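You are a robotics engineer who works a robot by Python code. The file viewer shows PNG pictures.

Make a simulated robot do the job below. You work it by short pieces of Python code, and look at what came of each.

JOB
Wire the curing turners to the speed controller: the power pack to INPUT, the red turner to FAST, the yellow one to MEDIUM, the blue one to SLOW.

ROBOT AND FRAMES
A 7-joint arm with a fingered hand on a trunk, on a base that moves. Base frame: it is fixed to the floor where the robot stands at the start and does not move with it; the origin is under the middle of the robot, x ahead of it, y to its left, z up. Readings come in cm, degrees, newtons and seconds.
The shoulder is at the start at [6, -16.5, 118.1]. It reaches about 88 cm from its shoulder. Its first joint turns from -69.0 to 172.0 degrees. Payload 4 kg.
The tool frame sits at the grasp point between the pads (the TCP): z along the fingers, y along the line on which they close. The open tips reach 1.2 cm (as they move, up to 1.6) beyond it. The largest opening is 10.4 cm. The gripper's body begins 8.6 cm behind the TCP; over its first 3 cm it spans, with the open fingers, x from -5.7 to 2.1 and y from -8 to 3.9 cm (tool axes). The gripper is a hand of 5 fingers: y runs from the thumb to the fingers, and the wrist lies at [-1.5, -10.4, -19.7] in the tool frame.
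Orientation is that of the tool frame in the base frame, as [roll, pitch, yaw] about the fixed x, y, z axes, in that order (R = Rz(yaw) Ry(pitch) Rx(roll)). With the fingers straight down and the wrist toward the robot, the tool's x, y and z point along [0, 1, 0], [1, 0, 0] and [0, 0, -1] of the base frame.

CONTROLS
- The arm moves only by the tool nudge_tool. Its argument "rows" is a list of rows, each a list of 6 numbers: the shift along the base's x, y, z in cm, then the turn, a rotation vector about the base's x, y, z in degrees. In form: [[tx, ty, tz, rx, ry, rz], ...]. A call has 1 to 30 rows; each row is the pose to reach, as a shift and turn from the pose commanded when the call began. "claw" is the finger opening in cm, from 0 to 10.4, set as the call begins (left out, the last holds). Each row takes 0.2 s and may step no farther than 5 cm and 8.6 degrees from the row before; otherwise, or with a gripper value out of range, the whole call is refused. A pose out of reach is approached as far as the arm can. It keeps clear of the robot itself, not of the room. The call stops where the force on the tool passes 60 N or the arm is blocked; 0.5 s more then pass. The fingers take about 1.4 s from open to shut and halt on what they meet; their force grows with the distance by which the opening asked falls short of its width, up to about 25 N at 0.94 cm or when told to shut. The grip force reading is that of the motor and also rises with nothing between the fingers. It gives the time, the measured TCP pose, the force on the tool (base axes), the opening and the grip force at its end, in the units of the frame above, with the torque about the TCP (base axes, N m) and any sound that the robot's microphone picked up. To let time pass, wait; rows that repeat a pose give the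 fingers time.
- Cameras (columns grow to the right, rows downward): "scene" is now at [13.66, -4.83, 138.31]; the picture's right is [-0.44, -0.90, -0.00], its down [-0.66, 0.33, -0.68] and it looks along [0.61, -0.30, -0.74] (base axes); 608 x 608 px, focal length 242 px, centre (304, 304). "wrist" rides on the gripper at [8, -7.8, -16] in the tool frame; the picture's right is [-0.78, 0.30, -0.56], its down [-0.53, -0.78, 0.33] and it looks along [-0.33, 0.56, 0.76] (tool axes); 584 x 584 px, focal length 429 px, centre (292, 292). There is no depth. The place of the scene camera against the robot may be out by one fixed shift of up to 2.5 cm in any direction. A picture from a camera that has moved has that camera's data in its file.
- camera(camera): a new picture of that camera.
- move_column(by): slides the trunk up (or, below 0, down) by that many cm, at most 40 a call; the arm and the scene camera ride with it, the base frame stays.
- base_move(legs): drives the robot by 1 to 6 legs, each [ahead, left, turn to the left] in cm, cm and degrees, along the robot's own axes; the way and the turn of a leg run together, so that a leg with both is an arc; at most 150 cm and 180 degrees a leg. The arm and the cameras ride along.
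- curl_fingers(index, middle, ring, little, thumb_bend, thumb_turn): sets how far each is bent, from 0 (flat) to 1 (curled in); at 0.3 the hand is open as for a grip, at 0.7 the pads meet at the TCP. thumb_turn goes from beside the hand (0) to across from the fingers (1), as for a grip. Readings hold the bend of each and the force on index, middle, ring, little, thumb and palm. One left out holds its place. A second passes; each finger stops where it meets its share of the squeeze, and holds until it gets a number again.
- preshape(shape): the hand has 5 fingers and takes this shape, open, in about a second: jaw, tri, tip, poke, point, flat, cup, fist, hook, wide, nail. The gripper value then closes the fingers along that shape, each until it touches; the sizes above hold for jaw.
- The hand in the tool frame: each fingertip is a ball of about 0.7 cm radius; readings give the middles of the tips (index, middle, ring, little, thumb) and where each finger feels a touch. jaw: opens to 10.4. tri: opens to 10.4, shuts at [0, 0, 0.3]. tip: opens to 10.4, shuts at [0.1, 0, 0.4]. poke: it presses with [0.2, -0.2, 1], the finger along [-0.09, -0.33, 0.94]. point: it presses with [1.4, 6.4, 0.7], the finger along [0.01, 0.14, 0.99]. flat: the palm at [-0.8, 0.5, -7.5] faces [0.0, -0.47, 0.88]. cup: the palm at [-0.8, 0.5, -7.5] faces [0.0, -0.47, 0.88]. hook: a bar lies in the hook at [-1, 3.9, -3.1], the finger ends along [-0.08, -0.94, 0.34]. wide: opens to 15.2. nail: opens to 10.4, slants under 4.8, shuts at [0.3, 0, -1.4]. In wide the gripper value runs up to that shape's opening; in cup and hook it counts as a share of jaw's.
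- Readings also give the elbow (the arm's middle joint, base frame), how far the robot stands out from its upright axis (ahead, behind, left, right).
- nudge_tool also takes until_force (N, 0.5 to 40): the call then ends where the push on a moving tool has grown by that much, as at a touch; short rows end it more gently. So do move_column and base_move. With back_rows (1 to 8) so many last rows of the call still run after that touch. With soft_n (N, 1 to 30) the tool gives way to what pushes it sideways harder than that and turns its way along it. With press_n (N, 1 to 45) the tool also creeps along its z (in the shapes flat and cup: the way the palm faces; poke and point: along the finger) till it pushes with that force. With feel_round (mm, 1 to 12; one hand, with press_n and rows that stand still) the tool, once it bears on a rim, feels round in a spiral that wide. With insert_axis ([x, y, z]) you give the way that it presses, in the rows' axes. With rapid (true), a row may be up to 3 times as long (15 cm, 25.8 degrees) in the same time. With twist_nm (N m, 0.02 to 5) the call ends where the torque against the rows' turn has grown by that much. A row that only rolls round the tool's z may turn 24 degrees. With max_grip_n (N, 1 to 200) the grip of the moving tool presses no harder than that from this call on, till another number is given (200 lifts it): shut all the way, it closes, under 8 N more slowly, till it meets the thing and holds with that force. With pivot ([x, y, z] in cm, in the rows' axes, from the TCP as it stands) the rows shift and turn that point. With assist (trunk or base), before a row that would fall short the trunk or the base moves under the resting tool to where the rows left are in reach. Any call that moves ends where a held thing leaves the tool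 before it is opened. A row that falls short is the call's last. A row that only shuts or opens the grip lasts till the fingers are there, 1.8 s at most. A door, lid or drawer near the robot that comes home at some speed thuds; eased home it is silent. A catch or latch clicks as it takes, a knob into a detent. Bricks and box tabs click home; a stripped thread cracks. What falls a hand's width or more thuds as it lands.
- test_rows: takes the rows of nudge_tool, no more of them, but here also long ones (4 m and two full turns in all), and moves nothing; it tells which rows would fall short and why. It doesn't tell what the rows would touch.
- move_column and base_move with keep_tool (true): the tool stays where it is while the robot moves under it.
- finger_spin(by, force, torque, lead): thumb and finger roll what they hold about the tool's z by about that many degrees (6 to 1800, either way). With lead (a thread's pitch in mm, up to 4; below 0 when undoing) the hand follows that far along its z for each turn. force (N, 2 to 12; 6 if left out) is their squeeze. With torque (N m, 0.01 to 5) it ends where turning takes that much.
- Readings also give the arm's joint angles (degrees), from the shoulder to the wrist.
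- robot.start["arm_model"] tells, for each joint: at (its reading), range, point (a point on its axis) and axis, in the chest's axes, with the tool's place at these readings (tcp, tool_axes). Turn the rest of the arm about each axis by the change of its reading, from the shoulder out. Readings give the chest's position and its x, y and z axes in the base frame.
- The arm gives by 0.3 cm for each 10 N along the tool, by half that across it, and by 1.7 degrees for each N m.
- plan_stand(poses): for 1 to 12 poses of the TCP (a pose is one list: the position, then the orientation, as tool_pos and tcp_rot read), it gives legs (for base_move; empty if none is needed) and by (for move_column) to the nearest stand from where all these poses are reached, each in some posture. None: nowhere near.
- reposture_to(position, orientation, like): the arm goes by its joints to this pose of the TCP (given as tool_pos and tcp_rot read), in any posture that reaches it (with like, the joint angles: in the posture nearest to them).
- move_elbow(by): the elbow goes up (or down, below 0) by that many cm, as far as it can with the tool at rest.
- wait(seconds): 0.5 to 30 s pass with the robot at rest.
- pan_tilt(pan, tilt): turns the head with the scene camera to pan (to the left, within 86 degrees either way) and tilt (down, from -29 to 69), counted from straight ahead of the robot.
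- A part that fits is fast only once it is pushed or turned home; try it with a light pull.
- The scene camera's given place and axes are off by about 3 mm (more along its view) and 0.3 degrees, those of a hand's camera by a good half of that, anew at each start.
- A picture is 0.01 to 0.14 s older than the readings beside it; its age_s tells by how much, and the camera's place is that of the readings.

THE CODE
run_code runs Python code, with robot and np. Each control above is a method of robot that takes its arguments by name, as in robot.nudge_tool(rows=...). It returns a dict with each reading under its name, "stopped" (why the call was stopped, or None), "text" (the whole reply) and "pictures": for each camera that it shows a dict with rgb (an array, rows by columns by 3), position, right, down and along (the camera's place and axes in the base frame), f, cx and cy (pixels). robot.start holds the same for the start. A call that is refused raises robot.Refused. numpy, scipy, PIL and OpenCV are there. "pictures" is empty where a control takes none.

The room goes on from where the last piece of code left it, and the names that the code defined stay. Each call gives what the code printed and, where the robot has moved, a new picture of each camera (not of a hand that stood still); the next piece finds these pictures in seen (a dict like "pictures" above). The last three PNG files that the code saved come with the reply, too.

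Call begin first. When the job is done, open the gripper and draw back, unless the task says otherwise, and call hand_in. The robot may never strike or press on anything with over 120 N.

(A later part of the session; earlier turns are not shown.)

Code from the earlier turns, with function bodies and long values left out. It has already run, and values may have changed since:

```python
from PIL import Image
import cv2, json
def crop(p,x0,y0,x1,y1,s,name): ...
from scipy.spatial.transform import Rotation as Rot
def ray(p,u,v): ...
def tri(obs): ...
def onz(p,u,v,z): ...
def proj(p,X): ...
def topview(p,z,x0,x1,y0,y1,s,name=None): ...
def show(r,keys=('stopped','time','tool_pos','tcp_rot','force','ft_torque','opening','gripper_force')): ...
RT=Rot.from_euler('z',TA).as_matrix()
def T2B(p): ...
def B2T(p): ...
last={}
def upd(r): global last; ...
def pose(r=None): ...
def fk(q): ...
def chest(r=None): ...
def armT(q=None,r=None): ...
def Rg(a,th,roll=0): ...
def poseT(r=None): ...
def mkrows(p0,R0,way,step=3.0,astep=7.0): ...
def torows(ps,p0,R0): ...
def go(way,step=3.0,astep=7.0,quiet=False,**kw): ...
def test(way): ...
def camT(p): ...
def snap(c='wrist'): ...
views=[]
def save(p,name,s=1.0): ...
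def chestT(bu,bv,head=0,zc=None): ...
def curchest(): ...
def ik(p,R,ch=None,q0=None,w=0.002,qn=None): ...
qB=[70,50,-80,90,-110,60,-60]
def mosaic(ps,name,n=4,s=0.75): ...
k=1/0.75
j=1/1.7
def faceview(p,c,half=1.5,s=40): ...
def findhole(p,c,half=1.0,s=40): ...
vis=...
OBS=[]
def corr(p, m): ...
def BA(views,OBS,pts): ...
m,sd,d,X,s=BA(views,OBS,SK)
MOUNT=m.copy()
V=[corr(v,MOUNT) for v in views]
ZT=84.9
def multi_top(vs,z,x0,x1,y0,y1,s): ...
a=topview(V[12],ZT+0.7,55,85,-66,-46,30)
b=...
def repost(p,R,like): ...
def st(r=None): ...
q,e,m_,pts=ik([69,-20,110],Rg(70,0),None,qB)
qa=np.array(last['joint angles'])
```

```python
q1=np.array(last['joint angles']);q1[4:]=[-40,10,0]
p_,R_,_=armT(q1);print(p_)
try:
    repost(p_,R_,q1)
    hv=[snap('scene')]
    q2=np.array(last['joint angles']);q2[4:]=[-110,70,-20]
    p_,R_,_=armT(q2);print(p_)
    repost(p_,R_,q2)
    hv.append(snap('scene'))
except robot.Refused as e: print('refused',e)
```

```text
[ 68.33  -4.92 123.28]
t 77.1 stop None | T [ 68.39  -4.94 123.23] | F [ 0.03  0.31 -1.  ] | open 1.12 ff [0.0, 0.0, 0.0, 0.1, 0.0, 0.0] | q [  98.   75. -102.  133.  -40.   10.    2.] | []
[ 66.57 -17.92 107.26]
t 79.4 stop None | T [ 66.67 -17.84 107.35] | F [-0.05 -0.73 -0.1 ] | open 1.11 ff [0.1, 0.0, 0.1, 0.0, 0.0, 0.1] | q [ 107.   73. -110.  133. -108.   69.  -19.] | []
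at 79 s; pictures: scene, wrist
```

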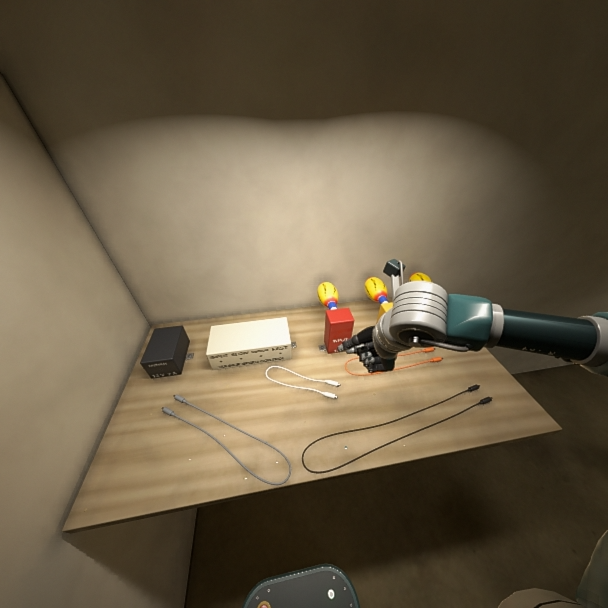

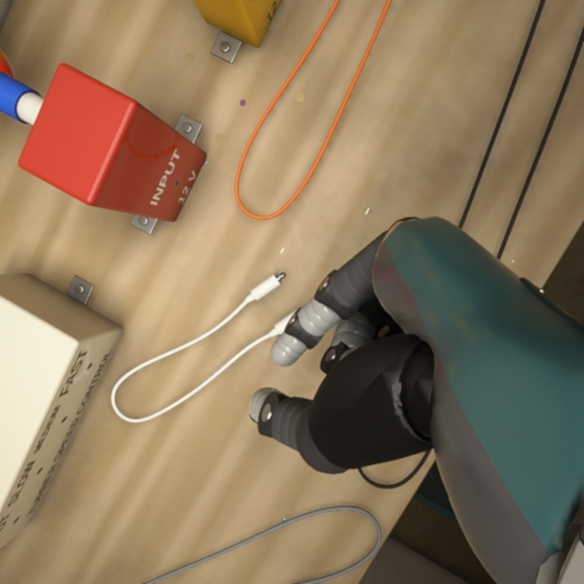

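```python
cs=snap('scene')['position'];print(cs)
pp=np.array([62,0,124.]);vd=pp-cs;vd/=np.linalg.norm(vd)
z=np.array([0,1.,0]);z-=vd*(z@vd);z/=np.linalg.norm(z);Rside=np.stack([np.cross(vd,z),vd,z],1)
print(ik(pp,Rside)[:3]);print(test([([66,-10,116],None),(pp,Rside)]))
```

```text
[ 35.64  -2.25 148.57]
(array([ 71.45,  70.96, -64.63, 136.61, -89.06,  31.63, -51.55]), np.float64(0.0008024318531621862), np.float64(7.39349762385649))
every row is in reach
fingertips at the last pose, as now bent (base frame): [[61.6, -12.9, 123.1], [58.8, -17.6, 123.3], [57.4, -18.1, 122.3], [56.5, -18.7, 121.5], [59.5, -12.7, 124.9]]
at 79 s; pictures: scene, wrist
```

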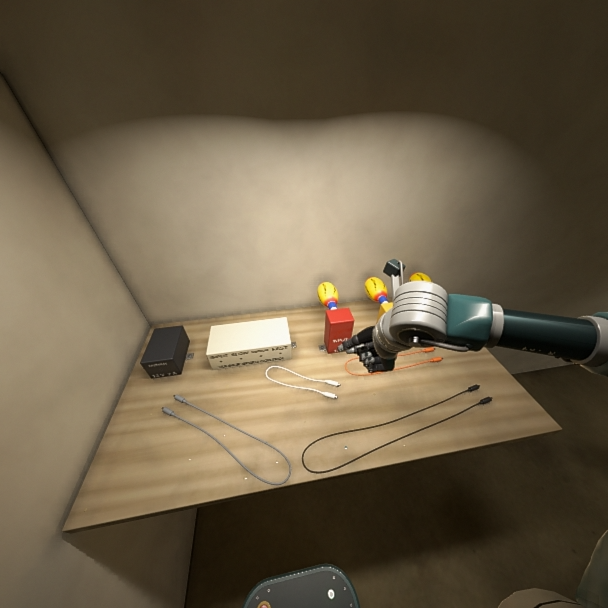

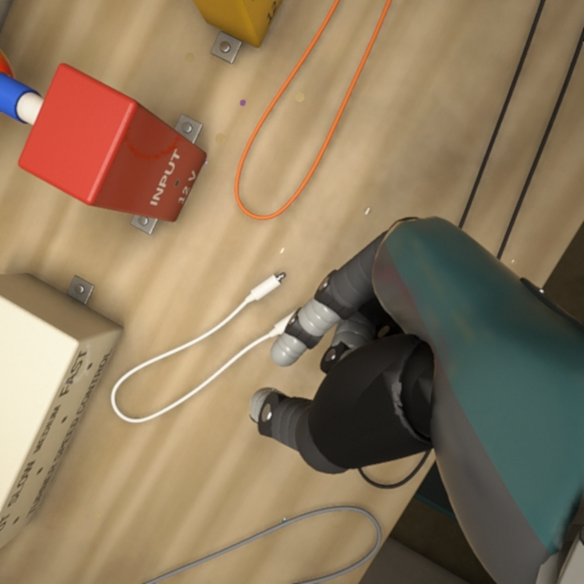

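```python
go([([66,-10,116],None),(pp,Rside)])
upd(robot.pan_tilt(pan=0,tilt=42))
sc=snap('scene')
def planeview(p,o,ex,ey,x0,x1,y0,y1,s,grid=None):
    xs=x0+(np.arange(int((x1-x0)*s))+0.5)/s;ys=y0+(np.arange(int((y1-y0)*s))+0.5)/s
    X,Y=np.meshgrid(xs,ys)
    D=np.array(o)+X[...,None]*np.array(ex)+Y[...,None]*np.array(ey)-p['position']
    zz=D@p['along'];u=p['cx']+p['f']*(D@p['right'])/zz;v=p['cy']+p['f']*(D@p['down'])/zz
    u[zz<=0]=-10
    im=cv2.remap(np.asarray(p['rgb']).astype('uint8'),(u-0.5).astype('f4'),(v-0.5).astype('f4'),cv2.INTER_CUBIC)
    if grid:
        for x in np.arange(np.ceil(x0/grid)*grid,x1,grid):
            for y in np.arange(np.ceil(y0/grid)*grid,y1,grid):
                cv2.circle(im,(int((x-x0)*s),int((y-y0)*s)),3 if abs(x)+abs(y)<1e-6 else 1,(0,255,0),-1)
    return im
tp,tR=poseT()
im=planeview(sc,tp,tR[:,0],tR[:,2],-10,14,-22,4,40,1)
im=(255*(im/255.)**0.6).astype('uint8');Image.fromarray(im).save('a.png')
```

```text
t 82.9 stop None | T [ 61.88  -0.19 123.96] | F [-0.87 -0.7  -0.2 ] | open 1.11 ff [0.0, 0.1, 0.0, 0.0, 0.1, 0.0] | q [ 99.  72. -95. 137. -87.  23. -50.] | []
at 84 s; pictures: scene, wrist, a.png
```

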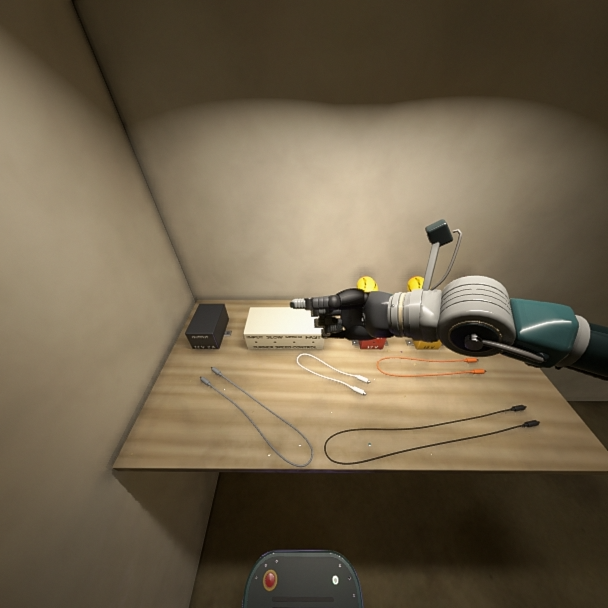

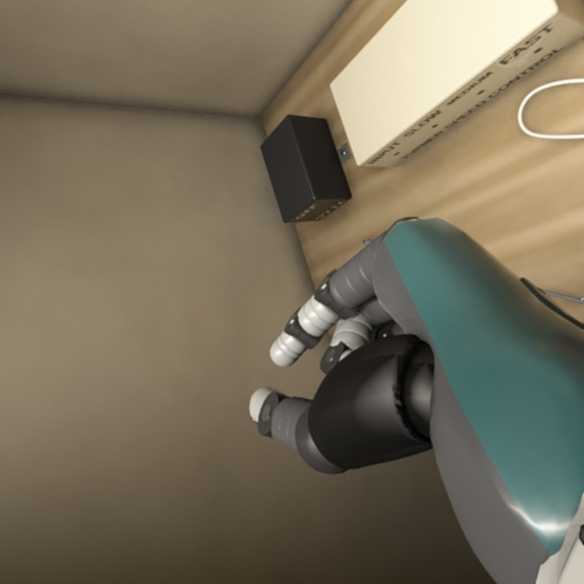

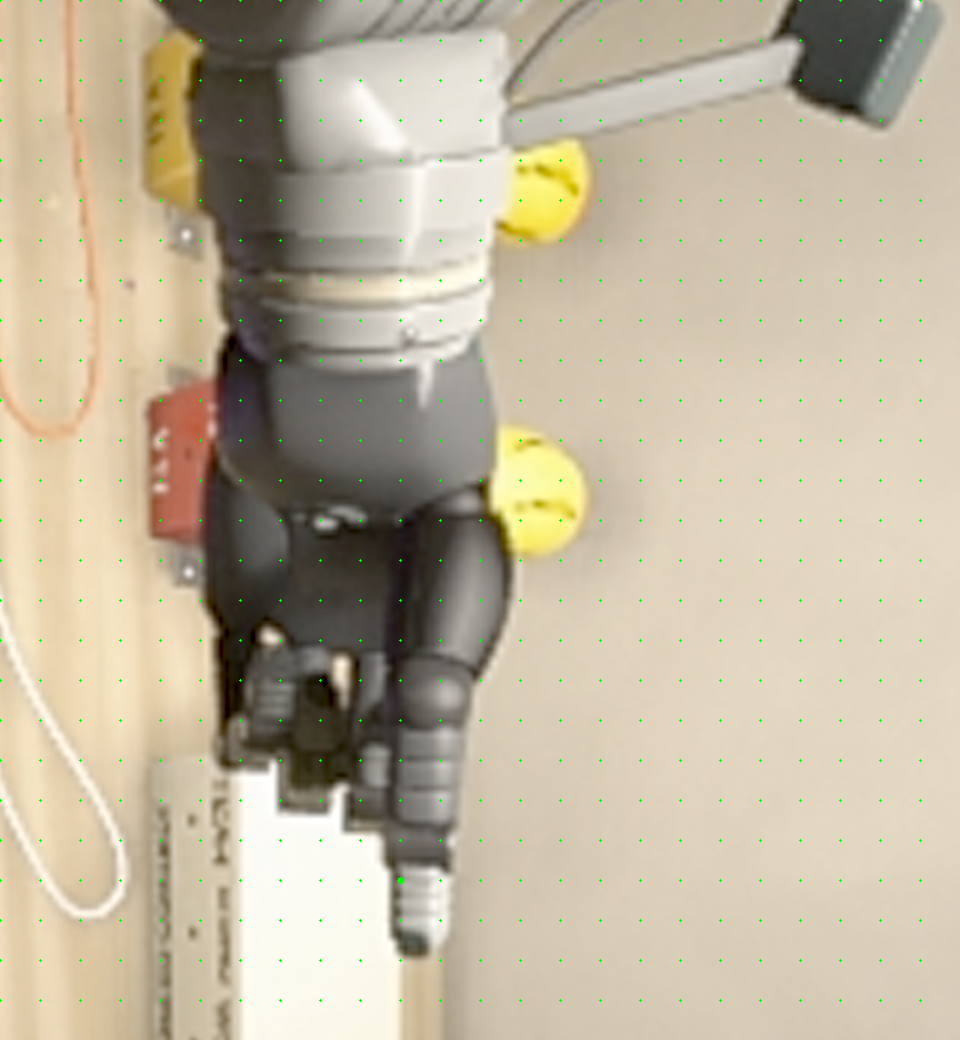

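```python
TH=30
P0=np.array([0.05,-0.07,0.33])
go([([68,-5,112],Rg(-10,25)),([70,0,102],Rg(15,TH))])
r=upd(robot.base_move(legs=[[2,10,0]]));st();print(B2T(r['robot x, y, heading'][:2]+[0]),r['robot x, y, heading'],r['chest position'])
for name,p,R in [('G1',[75.5,25.5,85.8],Rg(50,TH)),('inp',[81,14.5,89],Rg(0,TH,15)),('pack',[81,31.4,89],Rg(0,TH,30))]:
    q,e,m_,pts=ik(p,R);print(name,q.round(),round(e,2),round(m_),'elb',pts[3].round(),'wr',pts[5].round())
go([([74,23,93],Rg(50,TH))],claw=2.8)
print(last['fingertips'])
```

```text
t 89.0 stop None | T [ 70.11   0.01 101.88] | F [0.13 0.34 0.  ] | open 1.11 ff [0.0, 0.0, 0.0, 0.0, 0.0, 0.1] | q [ 108.    7. -124.  114. -112.   94.   13.] | []
t 90.8 stop None | T [ 71.93   9.73 101.84] | F [-1.57  1.09 -0.8 ] | open 1.11 ff [0.1, 0.0, 0.0, 0.0, 0.0, 0.0] | q [ 108.    7. -124.  114. -112.   94.   13.] | []
[21.91 10.05  0.  ] [23.54, 5.19, -12.4] [23.81, 4.74, 127.29]
G1 [  77.   -1. -120.   87. -150.   78.  -17.] 0.0 14 elb [ 61.  -4. 118.] wr [ 60.  24. 102.]
inp [  82.    4. -115.   80. -122.   85.   10.] 0.0 27 elb [ 62.  -7. 122.] wr [ 70.  20. 107.]
pack [  75.  -14. -104.   57. -124.   78.    8.] 0.0 9 elb [ 60.   3. 118.] wr [ 70.  32. 108.]
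t 92.9 stop None | T [74.01 23.02 93.16] | F [-0.15 -0.24 -0.7 ] | open 2.56 ff [0.0, 0.0, 0.0, 0.1, 0.0, 0.0] | q [  93.   -0. -124.  101. -139.   79.   -9.] | []
[[0.0, 2.11, 0.36], [-0.9, -0.47, -4.74], [-2.57, -0.68, -5.51], [-3.59, -0.78, -6.26], [-0.06, -2.21, 0.32]]
at 93 s; pictures: scene, wrist
```

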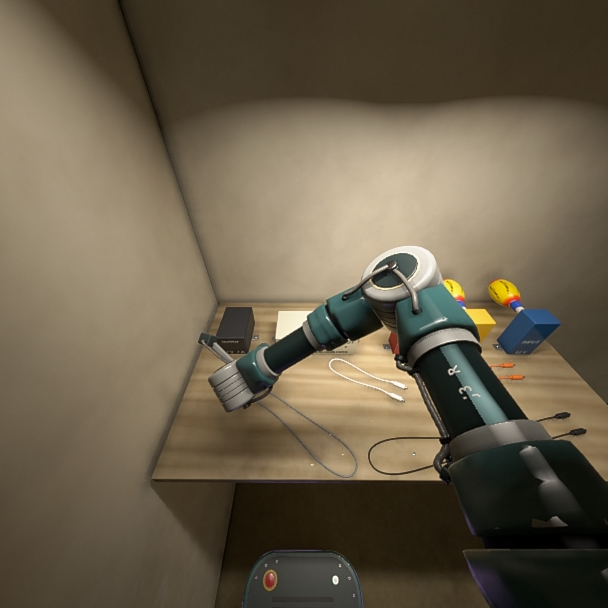

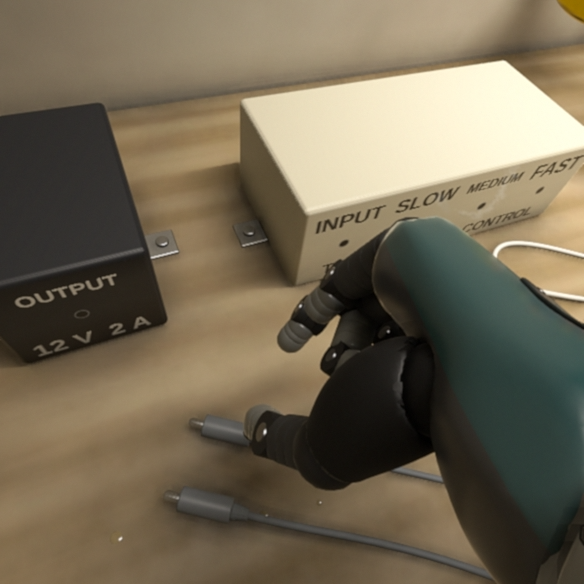

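```python
SK={n:np.array([83.0+0.0017*(x[1]+10),x[1],88.9]) for n,x in X.items()}
def wsnap():
    return corr(snap('wrist'),MOUNT)
w=wsnap()
for n in ['pack','inp','med','fast']:
    Xh,uv,sc_=findhole(w,SK[n]);print(n,Xh-SK[n],round(sc_,2))
def topgrid(p,c,half=5,s=70,z=ZT+0.7,gam=0.8):
    c=np.round(c[:2])
    im=planeview(p,[c[0],c[1],z],[0,-1,0],[-1,0,0],-half,half,-half,half,s,1)
    im=(255*(im/255.)**gam).astype('uint8')
    for i in range(-half+1,half,1):
        cv2.putText(im,str(int(c[1]-i)),(int((i+half)*s)-10,14),0,0.45,(0,0,255),1)
        cv2.putText(im,str(int(c[0]-i)),(2,int((i+half)*s)+4),0,0.45,(0,0,255),1)
    return im
Image.fromarray(np.hstack([topgrid(w,[74,27]),topgrid(V[5],[74,27])])).save('a.png')
```

```text
pack [ 0.   -0.01  0.21] 0.87
inp [ 0.   -0.06  0.21] 0.96
med [ 0.   -0.04  0.21] 0.95
fast [ 0.   -0.04  0.21] 0.95
at 93 s; pictures: a.png
```

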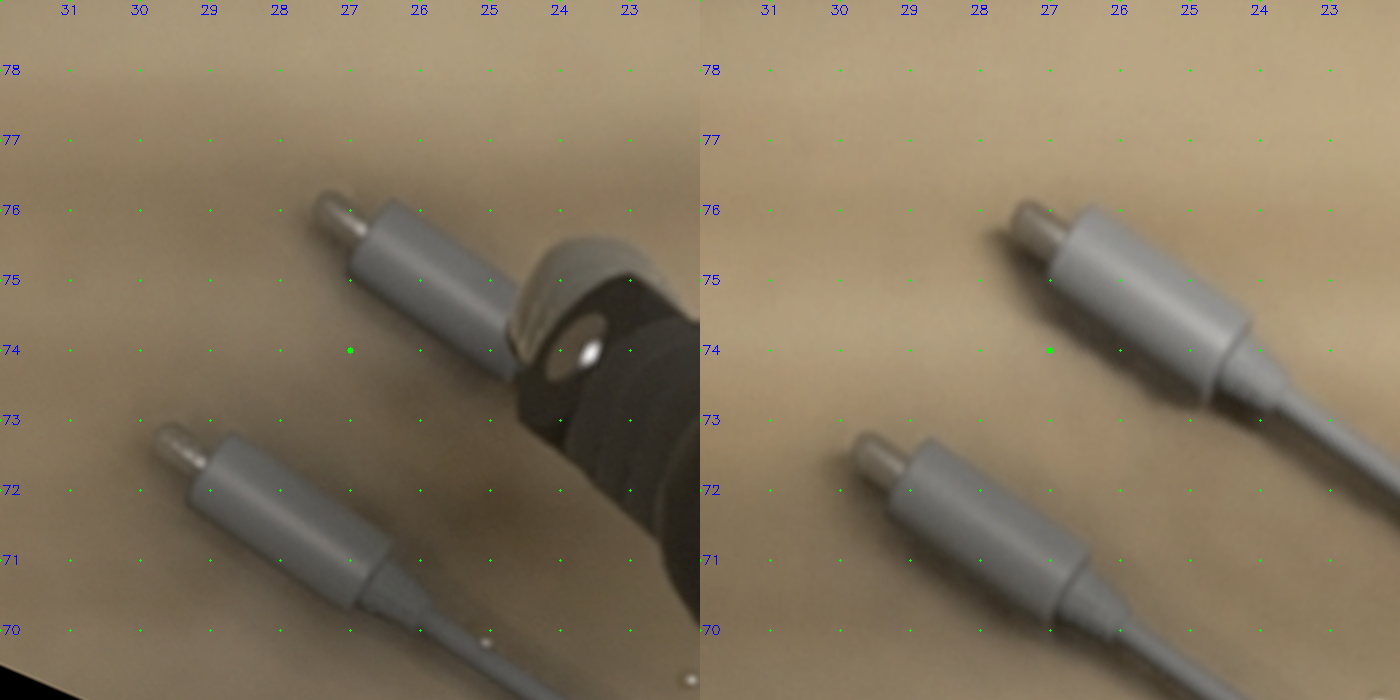

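```python
def Cm(p): return np.stack([p['right'],p['down'],p['along']],1)
offs=np.array([p['tool'][1].T@(p['position']-p['tool'][0]) for p in views]);print(offs.mean(0),offs.std(0))
RC=Rot.from_matrix([p['tool'][1].T@Cm(p) for p in views]);RCm=RC.mean();print(np.degrees((RC*RCm.inv()).as_rotvec()).std(0))
CO=offs.mean(0);CR=RCm.as_matrix()
def fromtool(p):
    q=dict(p);tp,tR=p['tool'];q['position']=tp+tR@CO;q['right'],q['down'],q['along']=(tR@CR).T;return q
for nm,vs in [('cam',views),('tool',[fromtool(p) for p in views])]:
    e=[]
    for n in vis:
        o=[(corr(vs[i],MOUNT),*uv) for nn,i,uv in OBS if nn==n]
        e+=tri(o)[1]
    print(nm,np.sqrt(np.mean(np.square(e))))
PL=dict(pin=1.0,rp=0.275,body=2.8,rb=0.63,rel=1.0)
def circ(c,d,r,n=40):
    a=np.cross(d,[0.3,0.2,1.]);a/=np.linalg.norm(a);b=np.cross(d,a);t=np.linspace(0,2*np.pi,n,endpoint=False)
    return c+r*(np.cos(t)[:,None]*a+np.sin(t)[:,None]*b)
def projN(p,X):
    D=X-p['position'];z=D@p['along'];return np.stack([p['cx']+p['f']*(D@p['right'])/z,p['cy']+p['f']*(D@p['down'])/z],1)
def plugparts(tip,d):
    tip=np.array(tip,float);d=np.array(d,float);d=d/np.linalg.norm(d);L1=PL['pin'];L2=L1+PL['body']
    pin=np.vstack([circ(tip-d*PL['rp']*(1-np.cos(a)),d,PL['rp']*np.sin(a)) for a in np.radians([15,40,65,90])]+[circ(tip-d*L1,d,PL['rp'])])
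    body=np.vstack([circ(tip-d*L1,d,PL['rb']),circ(tip-d*L2,d,PL['rb'])])
    rel=np.vstack([circ(tip-d*L2,d,0.42),circ(tip-d*(L2+PL['rel']),d,0.24)])
    return pin,body,rel
def overlay(p,plugs=(),center=None,half=80,s=6,marks=(),gam=0.7):
    if center is None: center=proj(p,np.array(plugs[0][0])-2*np.array(plugs[0][1]))
    x0,y0=int(center[0]-half),int(center[1]-half)
    im=np.array(Image.fromarray(np.asarray(p['rgb']).astype('uint8')).crop((x0,y0,x0+2*half,y0+2*half)).resize((2*half*s,2*half*s),Image.BICUBIC))
    im=(255*(im/255.)**gam).astype('uint8')
    f=lambda U:np.round(((U-[x0,y0])*s-0.5)*16).astype('i4')
    for tip,d in plugs:
        for part in plugparts(tip,d):
            cv2.polylines(im,[cv2.convexHull(f(projN(p,part)))],True,(0,255,0),1,cv2.LINE_AA,4)
    for M in marks:
        cv2.polylines(im,[f(projN(p,M))],True,(0,255,255),1,cv2.LINE_AA,4)
    for x in range((x0//10+1)*10,x0+2*half,10):
        cv2.line(im,((x-x0)*s,0),((x-x0)*s,6),(0,0,255),1)
        if x%20==0: cv2.putText(im,str(x),((x-x0)*s-12,18),0,0.4,(0,0,255),1)
    for y in range((y0//10+1)*10,y0+2*half,10):
        cv2.line(im,(0,(y-y0)*s),(6,(y-y0)*s),(0,0,255),1)
        if y%20==0: cv2.putText(im,str(y),(8,(y-y0)*s+4),0,0.4,(0,0,255),1)
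    return im
def dirv(a,el=0):
    a=np.radians(a);el=np.radians(el);return np.array([np.cos(a)*np.cos(el),np.sin(a)*np.cos(el),np.sin(el)])
def out(*ims,name='a.png'): Image.fromarray(np.hstack(ims)).save(name)
G1=([76.1,27.5,85.53],dirv(54.3));G2=([72.8,29.76,85.53],dirv(54.5))
out(overlay(w,[G1,G2],center=(215,460),half=70),overlay(V[5],[G1,G2],center=(160,310),half=70))
```

```text
[  7.99  -7.65 -16.  ] [0.09 0.06 0.09]
[0.08 0.06 0.08]
cam 0.05869265359656946
tool 0.06541643787938614
at 93 s; pictures: a.png
```

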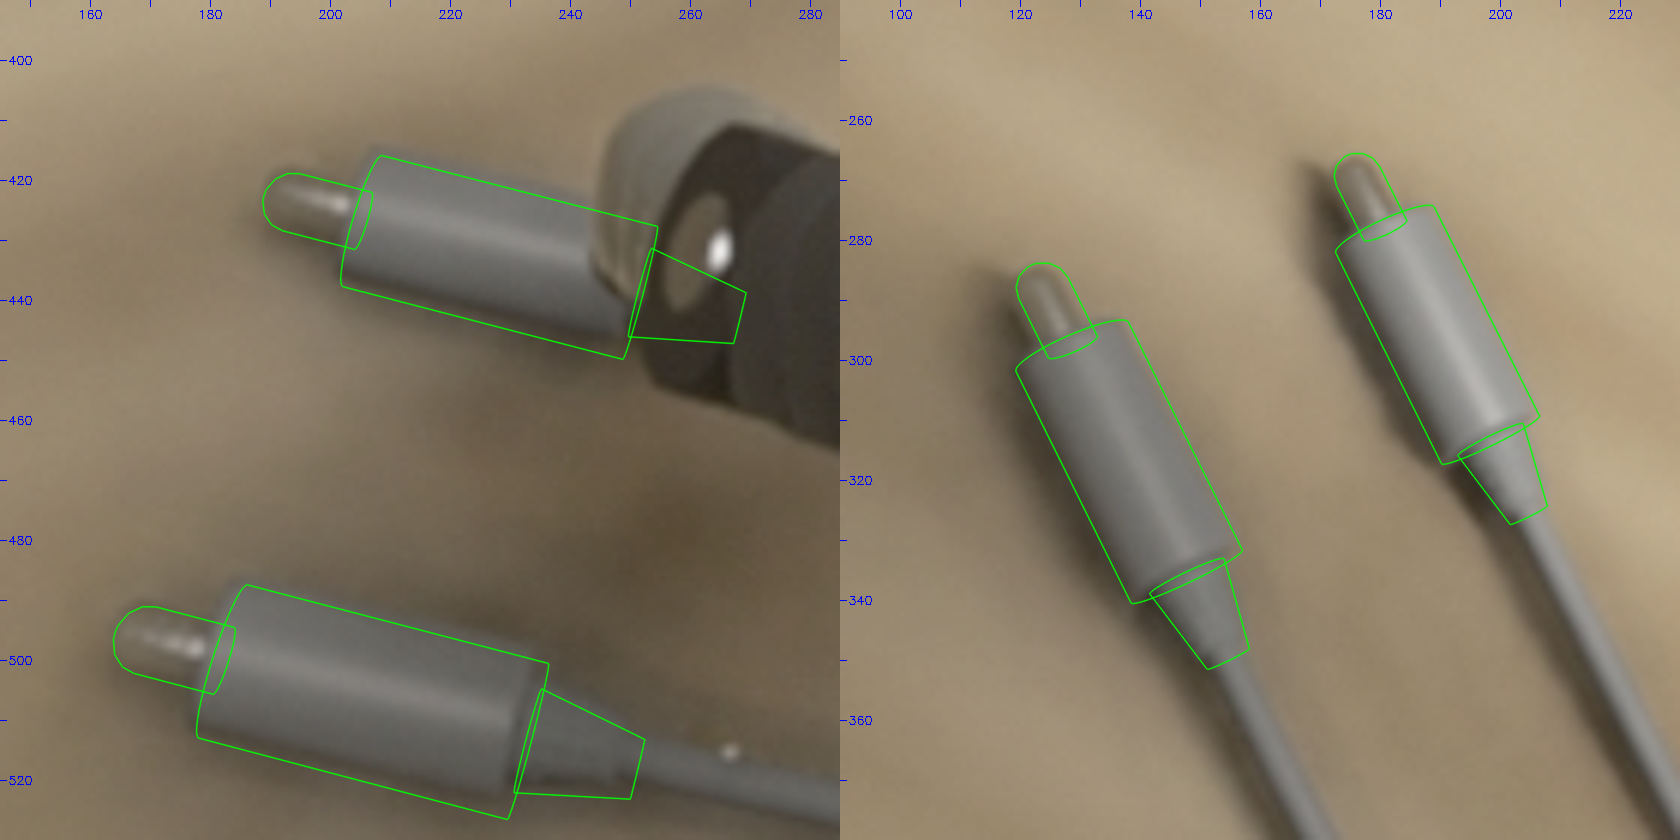

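```python
def fuse(p):
    tp,tR=p['tool'];R2=Cm(p)@CR.T;p2=p['position']-R2@CO
    R=Rot.from_matrix([tR,R2]).mean().as_matrix();q=dict(p);q['tool']=((tp+p2)/2,R)
    return fromtool(q)
def wsnap(): return corr(fuse(snap('wrist')),MOUNT)
def pinchpose(tip,a,back=2.6,z=None,th=None,roll=0):
    R=Rg(a,TH if th is None else th,roll);c=np.array(tip,float)-back*dirv(a)
    if z is not None: c[2]=z
    return c-R@P0,R
def tipsmarks(p):
    tp,tR=p['tool'];M=[]
    for i in (0,4):
        c=tp+tR@np.array(last['fingertips'][i]);M.append(circ(c,(c-p['position'])/np.linalg.norm(c-p['position']),0.7))
    return M
go(pinchpose(G1[0],54.3,z=87.6),step=1.5)
w=wsnap();print(w['tool'][0]+w['tool'][1]@P0)
out(overlay(w,[G1],marks=tipsmarks(w),half=90,s=5))
```

```text
t 94.1 stop None | T [74.59 24.97 87.83] | F [ 0.23  0.36 -0.1 ] | open 2.56 ff [0.1, 0.0, 0.1, 0.1, 0.1, 0.0] | q [  88.   -1. -125.   96. -144.   75.  -13.] | []
[74.67 25.26 87.59]
at 94 s; pictures: scene, wrist, a.png
```

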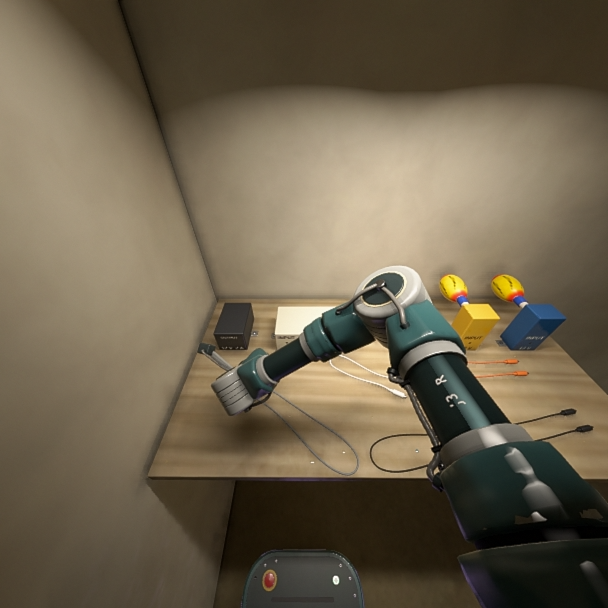

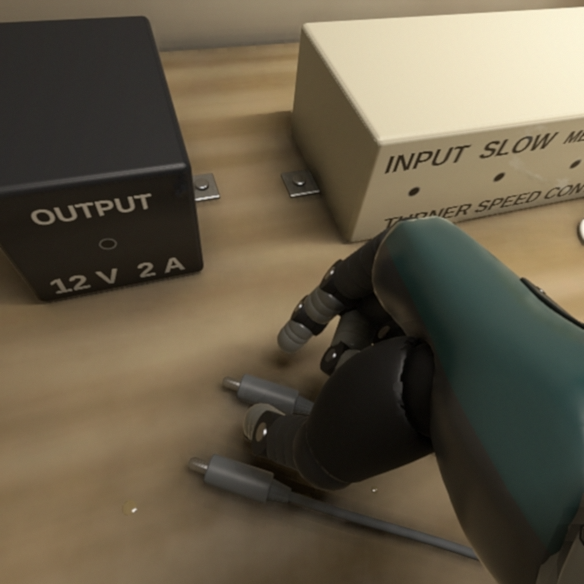

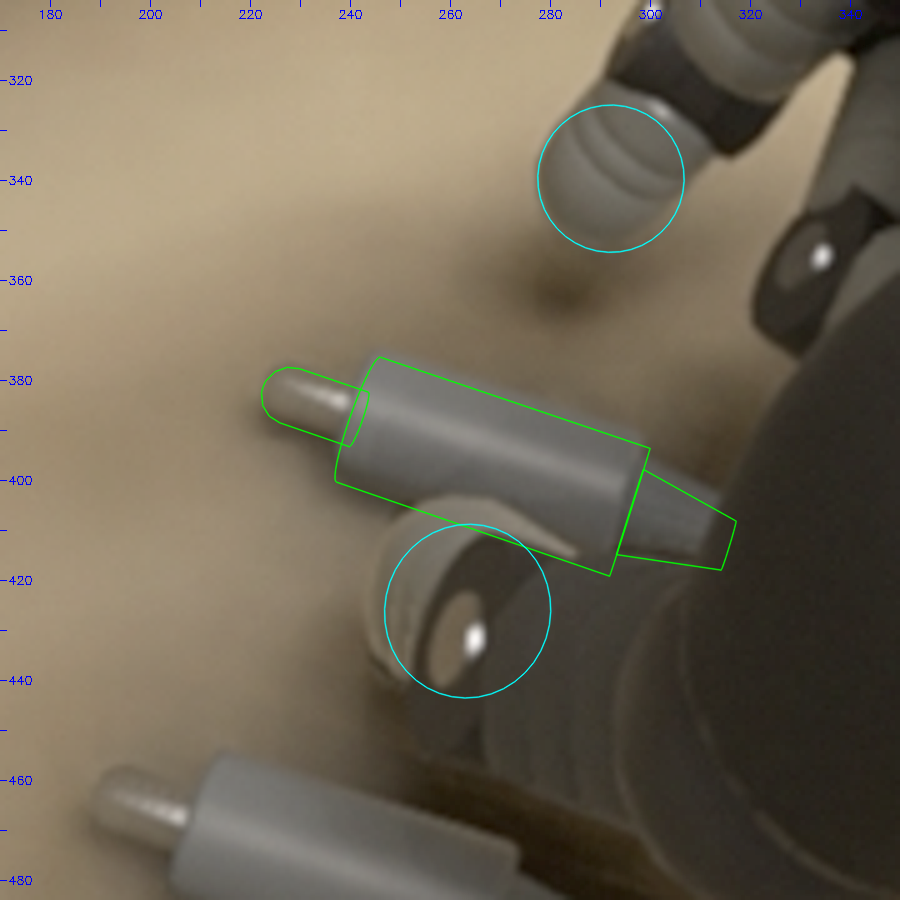

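```python
def rel(dT,n=1,**kw):
    d=RT@np.array(dT,float)
    return upd(robot.nudge_tool(rows=[list(map(float,np.r_[d*(k+1)/n,0,0,0])) for k in range(n)],**kw))
def hold(n=3,**kw): return upd(robot.nudge_tool(rows=[[0]*6]*n,**kw))
r=rel([-0.08,0.12,-1.3],2);st()
r=rel([0,0,-1.2],12,until_force=2.5);st()
w=wsnap();print(w['tool'][0]+w['tool'][1]@P0,last['fingertips'])
out(overlay(w,[G1],marks=tipsmarks(w),half=90,s=5))
```

```text
t 95.5 stop None | T [74.48 25.13 86.44] | F [ 0.2  -0.47 -0.1 ] | open 2.56 ff [0.0, 0.0, 0.0, 0.1, 0.1, 0.1] | q [  85.   -1. -125.   94. -146.   75.  -14.] | []
t 96.8 stop stopped in row 4: the force on the tool changed by as much as was asked; the commanded pose now lies on the row's line, as far along as the tool got | T [74.5  25.29 86.34] | F [-0.63  0.07  1.3 ] | open 2.66 ff [0.0, 0.1, 0.0, 0.0, 1.3, 0.0] | q [  85.   -1. -125.   94. -146.   75.  -14.] | ['touch: [-, -, -, -, [-0.57, -2.39, 1.13]]', "stopped in row 4: the force on the tool changed by as much as was asked; the commanded pose now lies on the row's line, as far along as the tool got"]
[74.55 25.52 86.07] [[0.0, 2.11, 0.36], [-0.9, -0.47, -4.74], [-2.57, -0.68, -5.51], [-3.59, -0.78, -6.26], [-0.06, -2.21, 0.32]]
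at 97 s; pictures: scene, wrist, a.png
```

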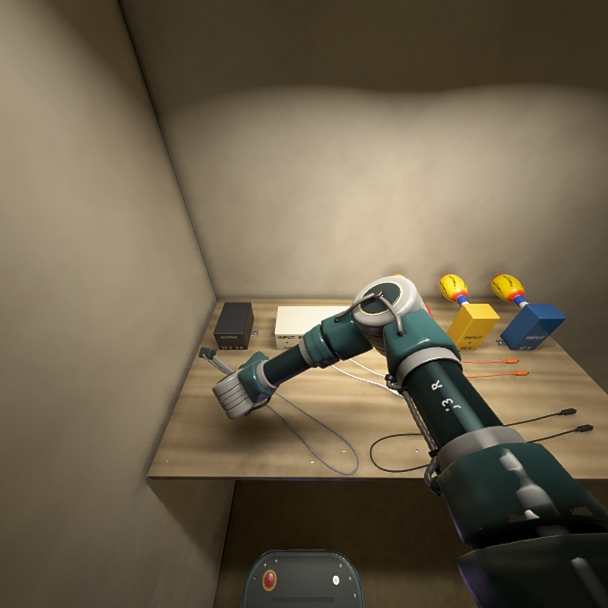

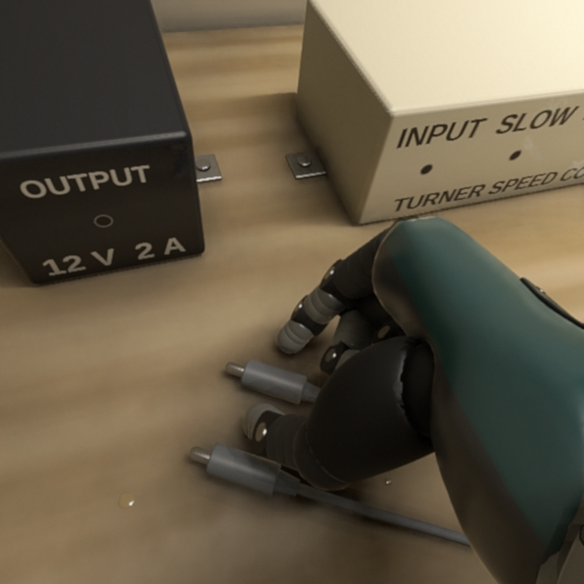

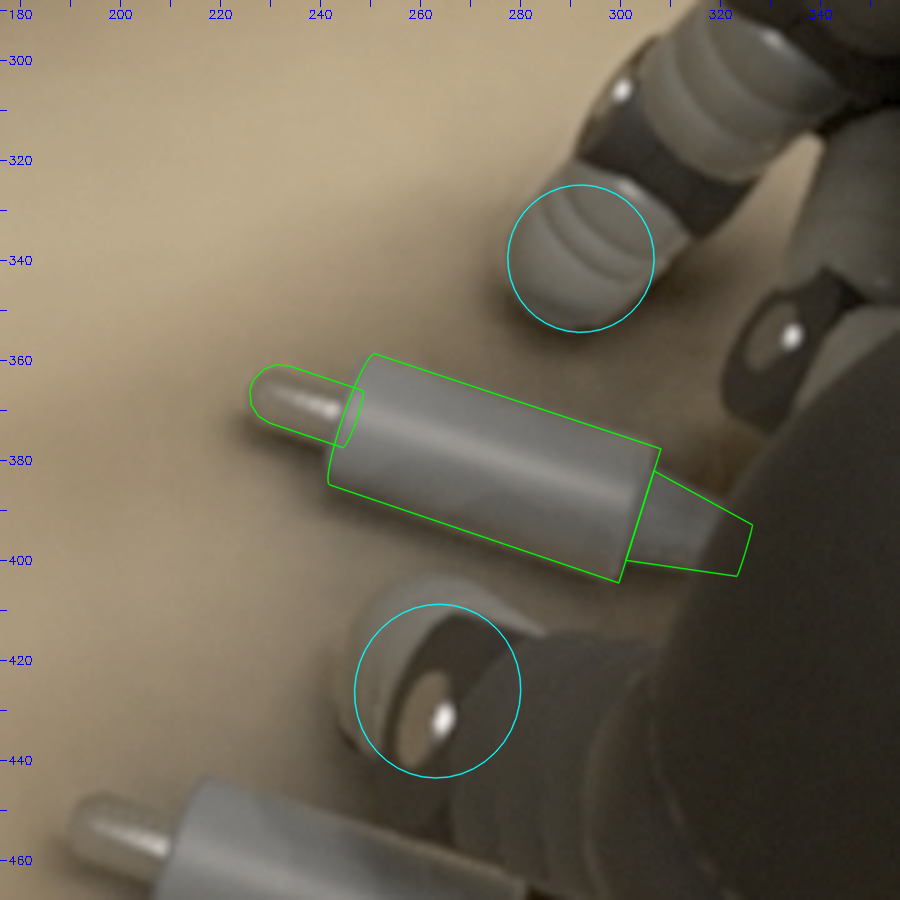

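```python
P0=np.array([0.03,0.08,0.36])
p_,R_=pinchpose(G1[0],54.3,z=85.93,roll=5)
go((p_,R_),step=0.3,astep=1.5,until_force=4)
r=hold(6,claw=0,max_grip_n=8);st()
r=hold(4,max_grip_n=200);st();print(last['fingertips'],last['gripper_force'])
w1=wsnap();print(w1['tool'][0]+w1['tool'][1]@P0)
out(overlay(w1,[G1],marks=tipsmarks(w1),half=90,s=5))
```

```text
t 98.5 stop stopped in row 4: the force on the tool changed by as much as was asked; the commanded pose now lies on the row's line, as far along as the tool got | T [74.47 25.14 86.26] | F [-0.03 -0.31  1.7 ] | open 2.75 ff [1.4, 0.0, 0.0, 0.0, 0.1, 0.1] | q [  85.    0. -123.   94. -144.   72.  -15.] | ['touch: [[-0.48, 2.16, 1.07], -, -, -, -]', "stopped in row 4: the force on the tool changed by as much as was asked; the commanded pose now lies on the row's line, as far along as the tool got"]
t 100.9 stop None | T [74.61 25.26 86.31] | F [ 0.05 -0.25  0.82] | open 0.55 ff [7.6, 0.0, 0.0, 0.1, 7.5, 0.1] | q [  85.    0. -123.   94. -144.   72.  -15.] | ['touch: [[0.02, 0.43, 0.47], -, -, -, [-0.11, -0.73, 0.47]]']
t 102.2 stop None | T [74.51 25.25 86.47] | F [0.06 0.05 2.78] | open 0.47 ff [8.3, 0.1, 0.0, 0.1, 8.4, 0.0] | q [  85.    0. -123.   94. -144.   72.  -15.] | ['touch: [[0.05, 0.49, 0.58], -, -, -, [-0.15, -0.65, 0.48]]']
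[[0.12, 0.8, 0.37], [-0.82, -0.32, -5.54], [-2.57, -0.46, -6.39], [-3.65, -0.68, -6.84], [-0.01, -1.1, 0.26]] 4.7
[74.7  25.44 86.22]
at 102 s; pictures: scene, wrist, a.png
```

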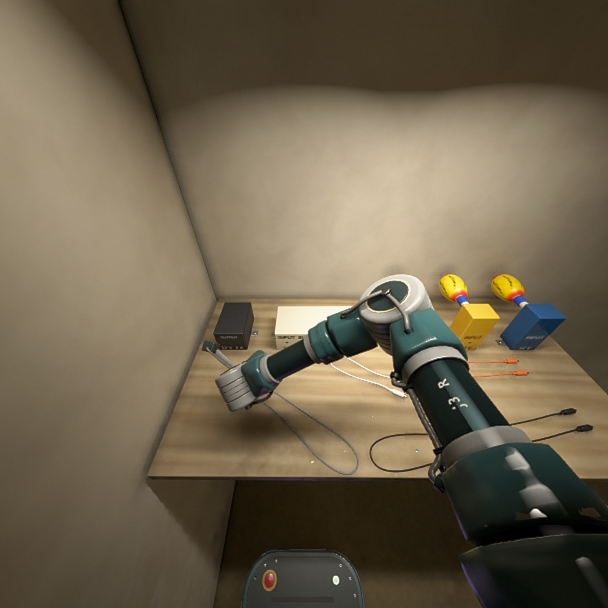

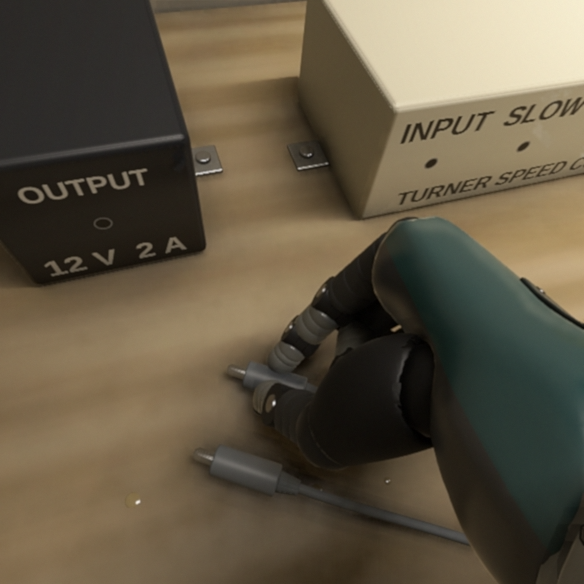

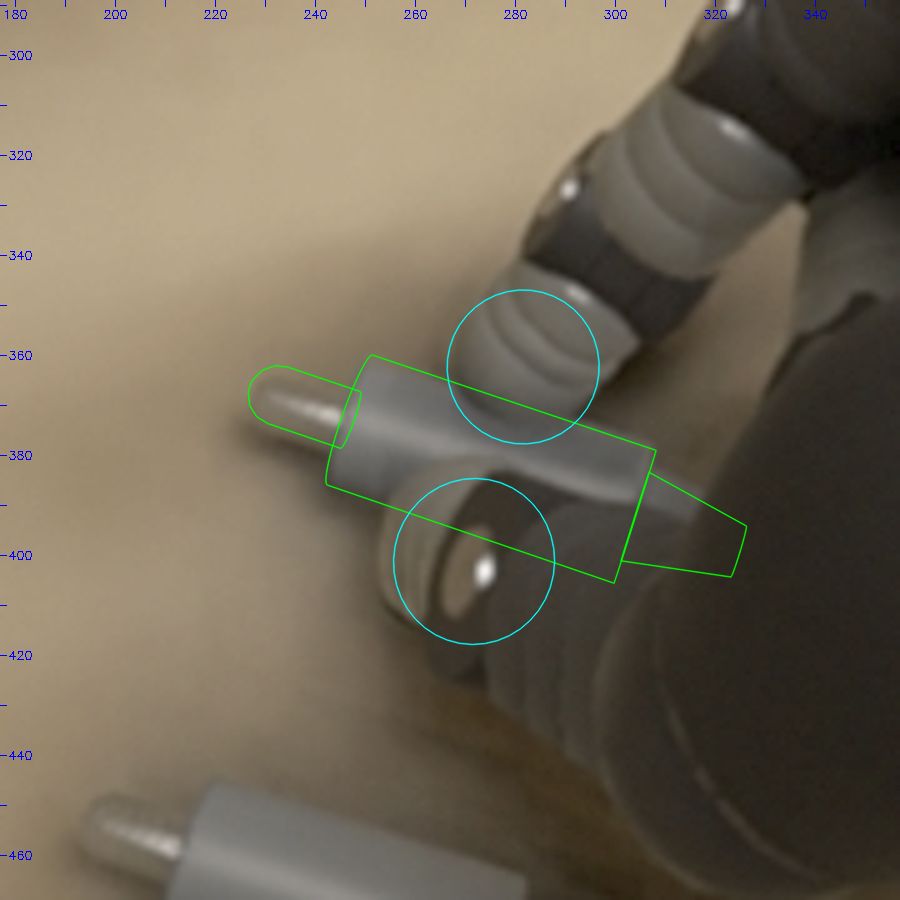

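```python
def pinchT():
    tp,tR=poseT();return tp+tR@P0
r=hold(4,claw=2.4);st();print(pinchT(),last['fingertips'])
for i in range(3):
    r=rel([0,0,-0.2],2);r=upd(robot.wait(seconds=0.5));st();print(pinchT(),last['fingertips'][0],last['fingertips'][4])
    if B2T(r['force'])[2]>9: break
```

```text
t 104.3 stop None | T [74.54 25.15 86.51] | F [-0.01  0.07  1.73] | open 2.34 ff [2.3, 0.0, 0.1, 0.0, 0.1, 0.0] | q [  85.    0. -123.   94. -144.   72.  -15.] | ['touch: [[-0.46, 1.97, 1.21], -, -, -, -]']
[74.71 25.28 86.21] [[-0.04, 1.88, 0.41], [-0.89, -0.36, -4.81], [-2.49, -0.68, -5.59], [-3.68, -0.75, -6.19], [0.01, -1.94, 0.31]]
t 105.4 stop None | T [74.64 25.22 86.35] | F [0.59 0.9  4.69] | open 2.53 ff [4.3, 0.0, 0.0, 0.0, 0.0, 0.0] | q [  85.    0. -123.   94. -144.   72.  -15.] | ['touch: [[-0.43, 1.82, 1.08], -, -, -, -]']
[74.8  25.35 86.05] [-0.04, 1.88, 0.41] [0.01, -1.94, 0.31]
t 106.5 stop None | T [74.58 25.24 86.34] | F [0.45 0.55 8.43] | open 2.43 ff [9.1, 0.0, 0.0, 0.1, 0.0, 0.0] | q [  85.    0. -123.   94. -144.   72.  -15.] | ['touch: [[-0.5, 1.9, 1.1], -, -, -, -]']
[74.75 25.37 86.04] [-0.08, 1.83, 0.38] [0.01, -1.94, 0.31]
t 107.6 stop None | T [74.58 25.21 86.32] | F [ 0.06 -0.55 13.08] | open 2.42 ff [13.6, 0.0, 0.0, 0.0, 0.1, 0.1] | q [  85.    0. -123.   93. -145.   72.  -15.] | ['touch: [[-0.53, 1.93, 1.1], -, -, -, -]']
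[74.75 25.34 86.02] [-0.08, 1.83, 0.38] [0.01, -1.94, 0.31]
at 108 s; pictures: scene, wrist
```

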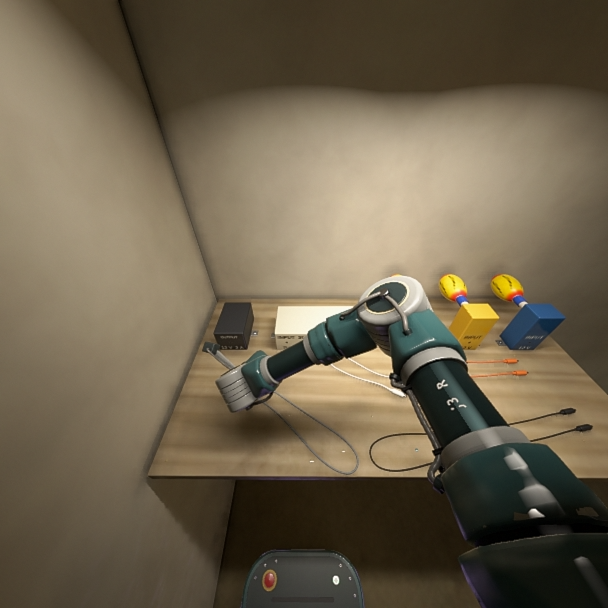

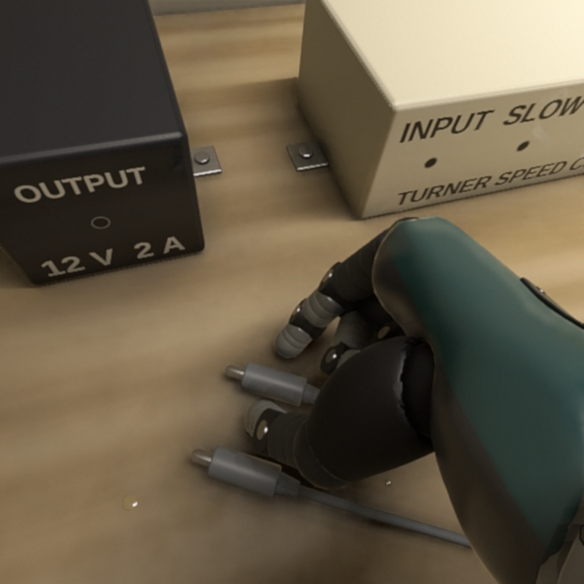

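```python
r=rel([0,0,0.45],2);r=upd(robot.wait(seconds=0.5));st()
r=hold(6,claw=0,max_grip_n=200);st();print(last['fingertips'],last['gripper_force'])
w1=wsnap()
r=rel([0,0,2],4);r=hold(3);st();print(last['fingertips'],last['gripper_force'])
w2=wsnap()
def carry(pl,wa,wb):
    (pa,Ra),(pb,Rb)=wa['tool'],wb['tool'];return pb+Rb@Ra.T@(np.array(pl[0])-pa),Rb@Ra.T@np.array(pl[1])
out(overlay(w1,[G1],half=70),overlay(w2,[carry(G1,w1,w2)],half=70))
```

```text
t 108.9 stop None | T [74.44 25.36 86.29] | F [-0.49  2.2   5.96] | open 2.42 ff [6.1, 0.0, 0.0, 0.0, 0.0, 0.0] | q [  85.    0. -123.   94. -144.   72.  -15.] | ['touch: [[-0.63, 2.05, 1.1], -, -, -, -]']
t 111.2 stop None | T [74.53 25.25 86.21] | F [ 0.95 -0.17  4.51] | open 0.55 ff [23.5, 0.0, 0.1, 0.1, 23.2, 0.0] | q [  85.    0. -123.   94. -144.   72.  -15.] | ['touch: [[0.15, 0.58, 0.52], -, -, -, [0.03, -0.56, 0.41]]']
[[0.1, 0.87, 0.38], [-0.76, -0.3, -5.74], [-2.54, -0.56, -6.49], [-3.7, -0.61, -7.0], [0.01, -0.96, 0.19]] 24.7
t 113.6 stop None | T [74.48 25.26 87.47] | F [0.12 0.01 0.13] | open 0.01 ff [0.0, 0.1, 0.0, 0.1, 0.0, 0.0] | q [  86.    1. -122.   95. -143.   72.  -16.] | []
[[0.4, -1.09, -0.3], [-0.87, -0.07, -5.52], [-2.53, -0.54, -6.4], [-3.62, -0.66, -6.94], [-0.57, 0.76, -0.28]] 25.3
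at 114 s; pictures: scene, wrist, a.png
```

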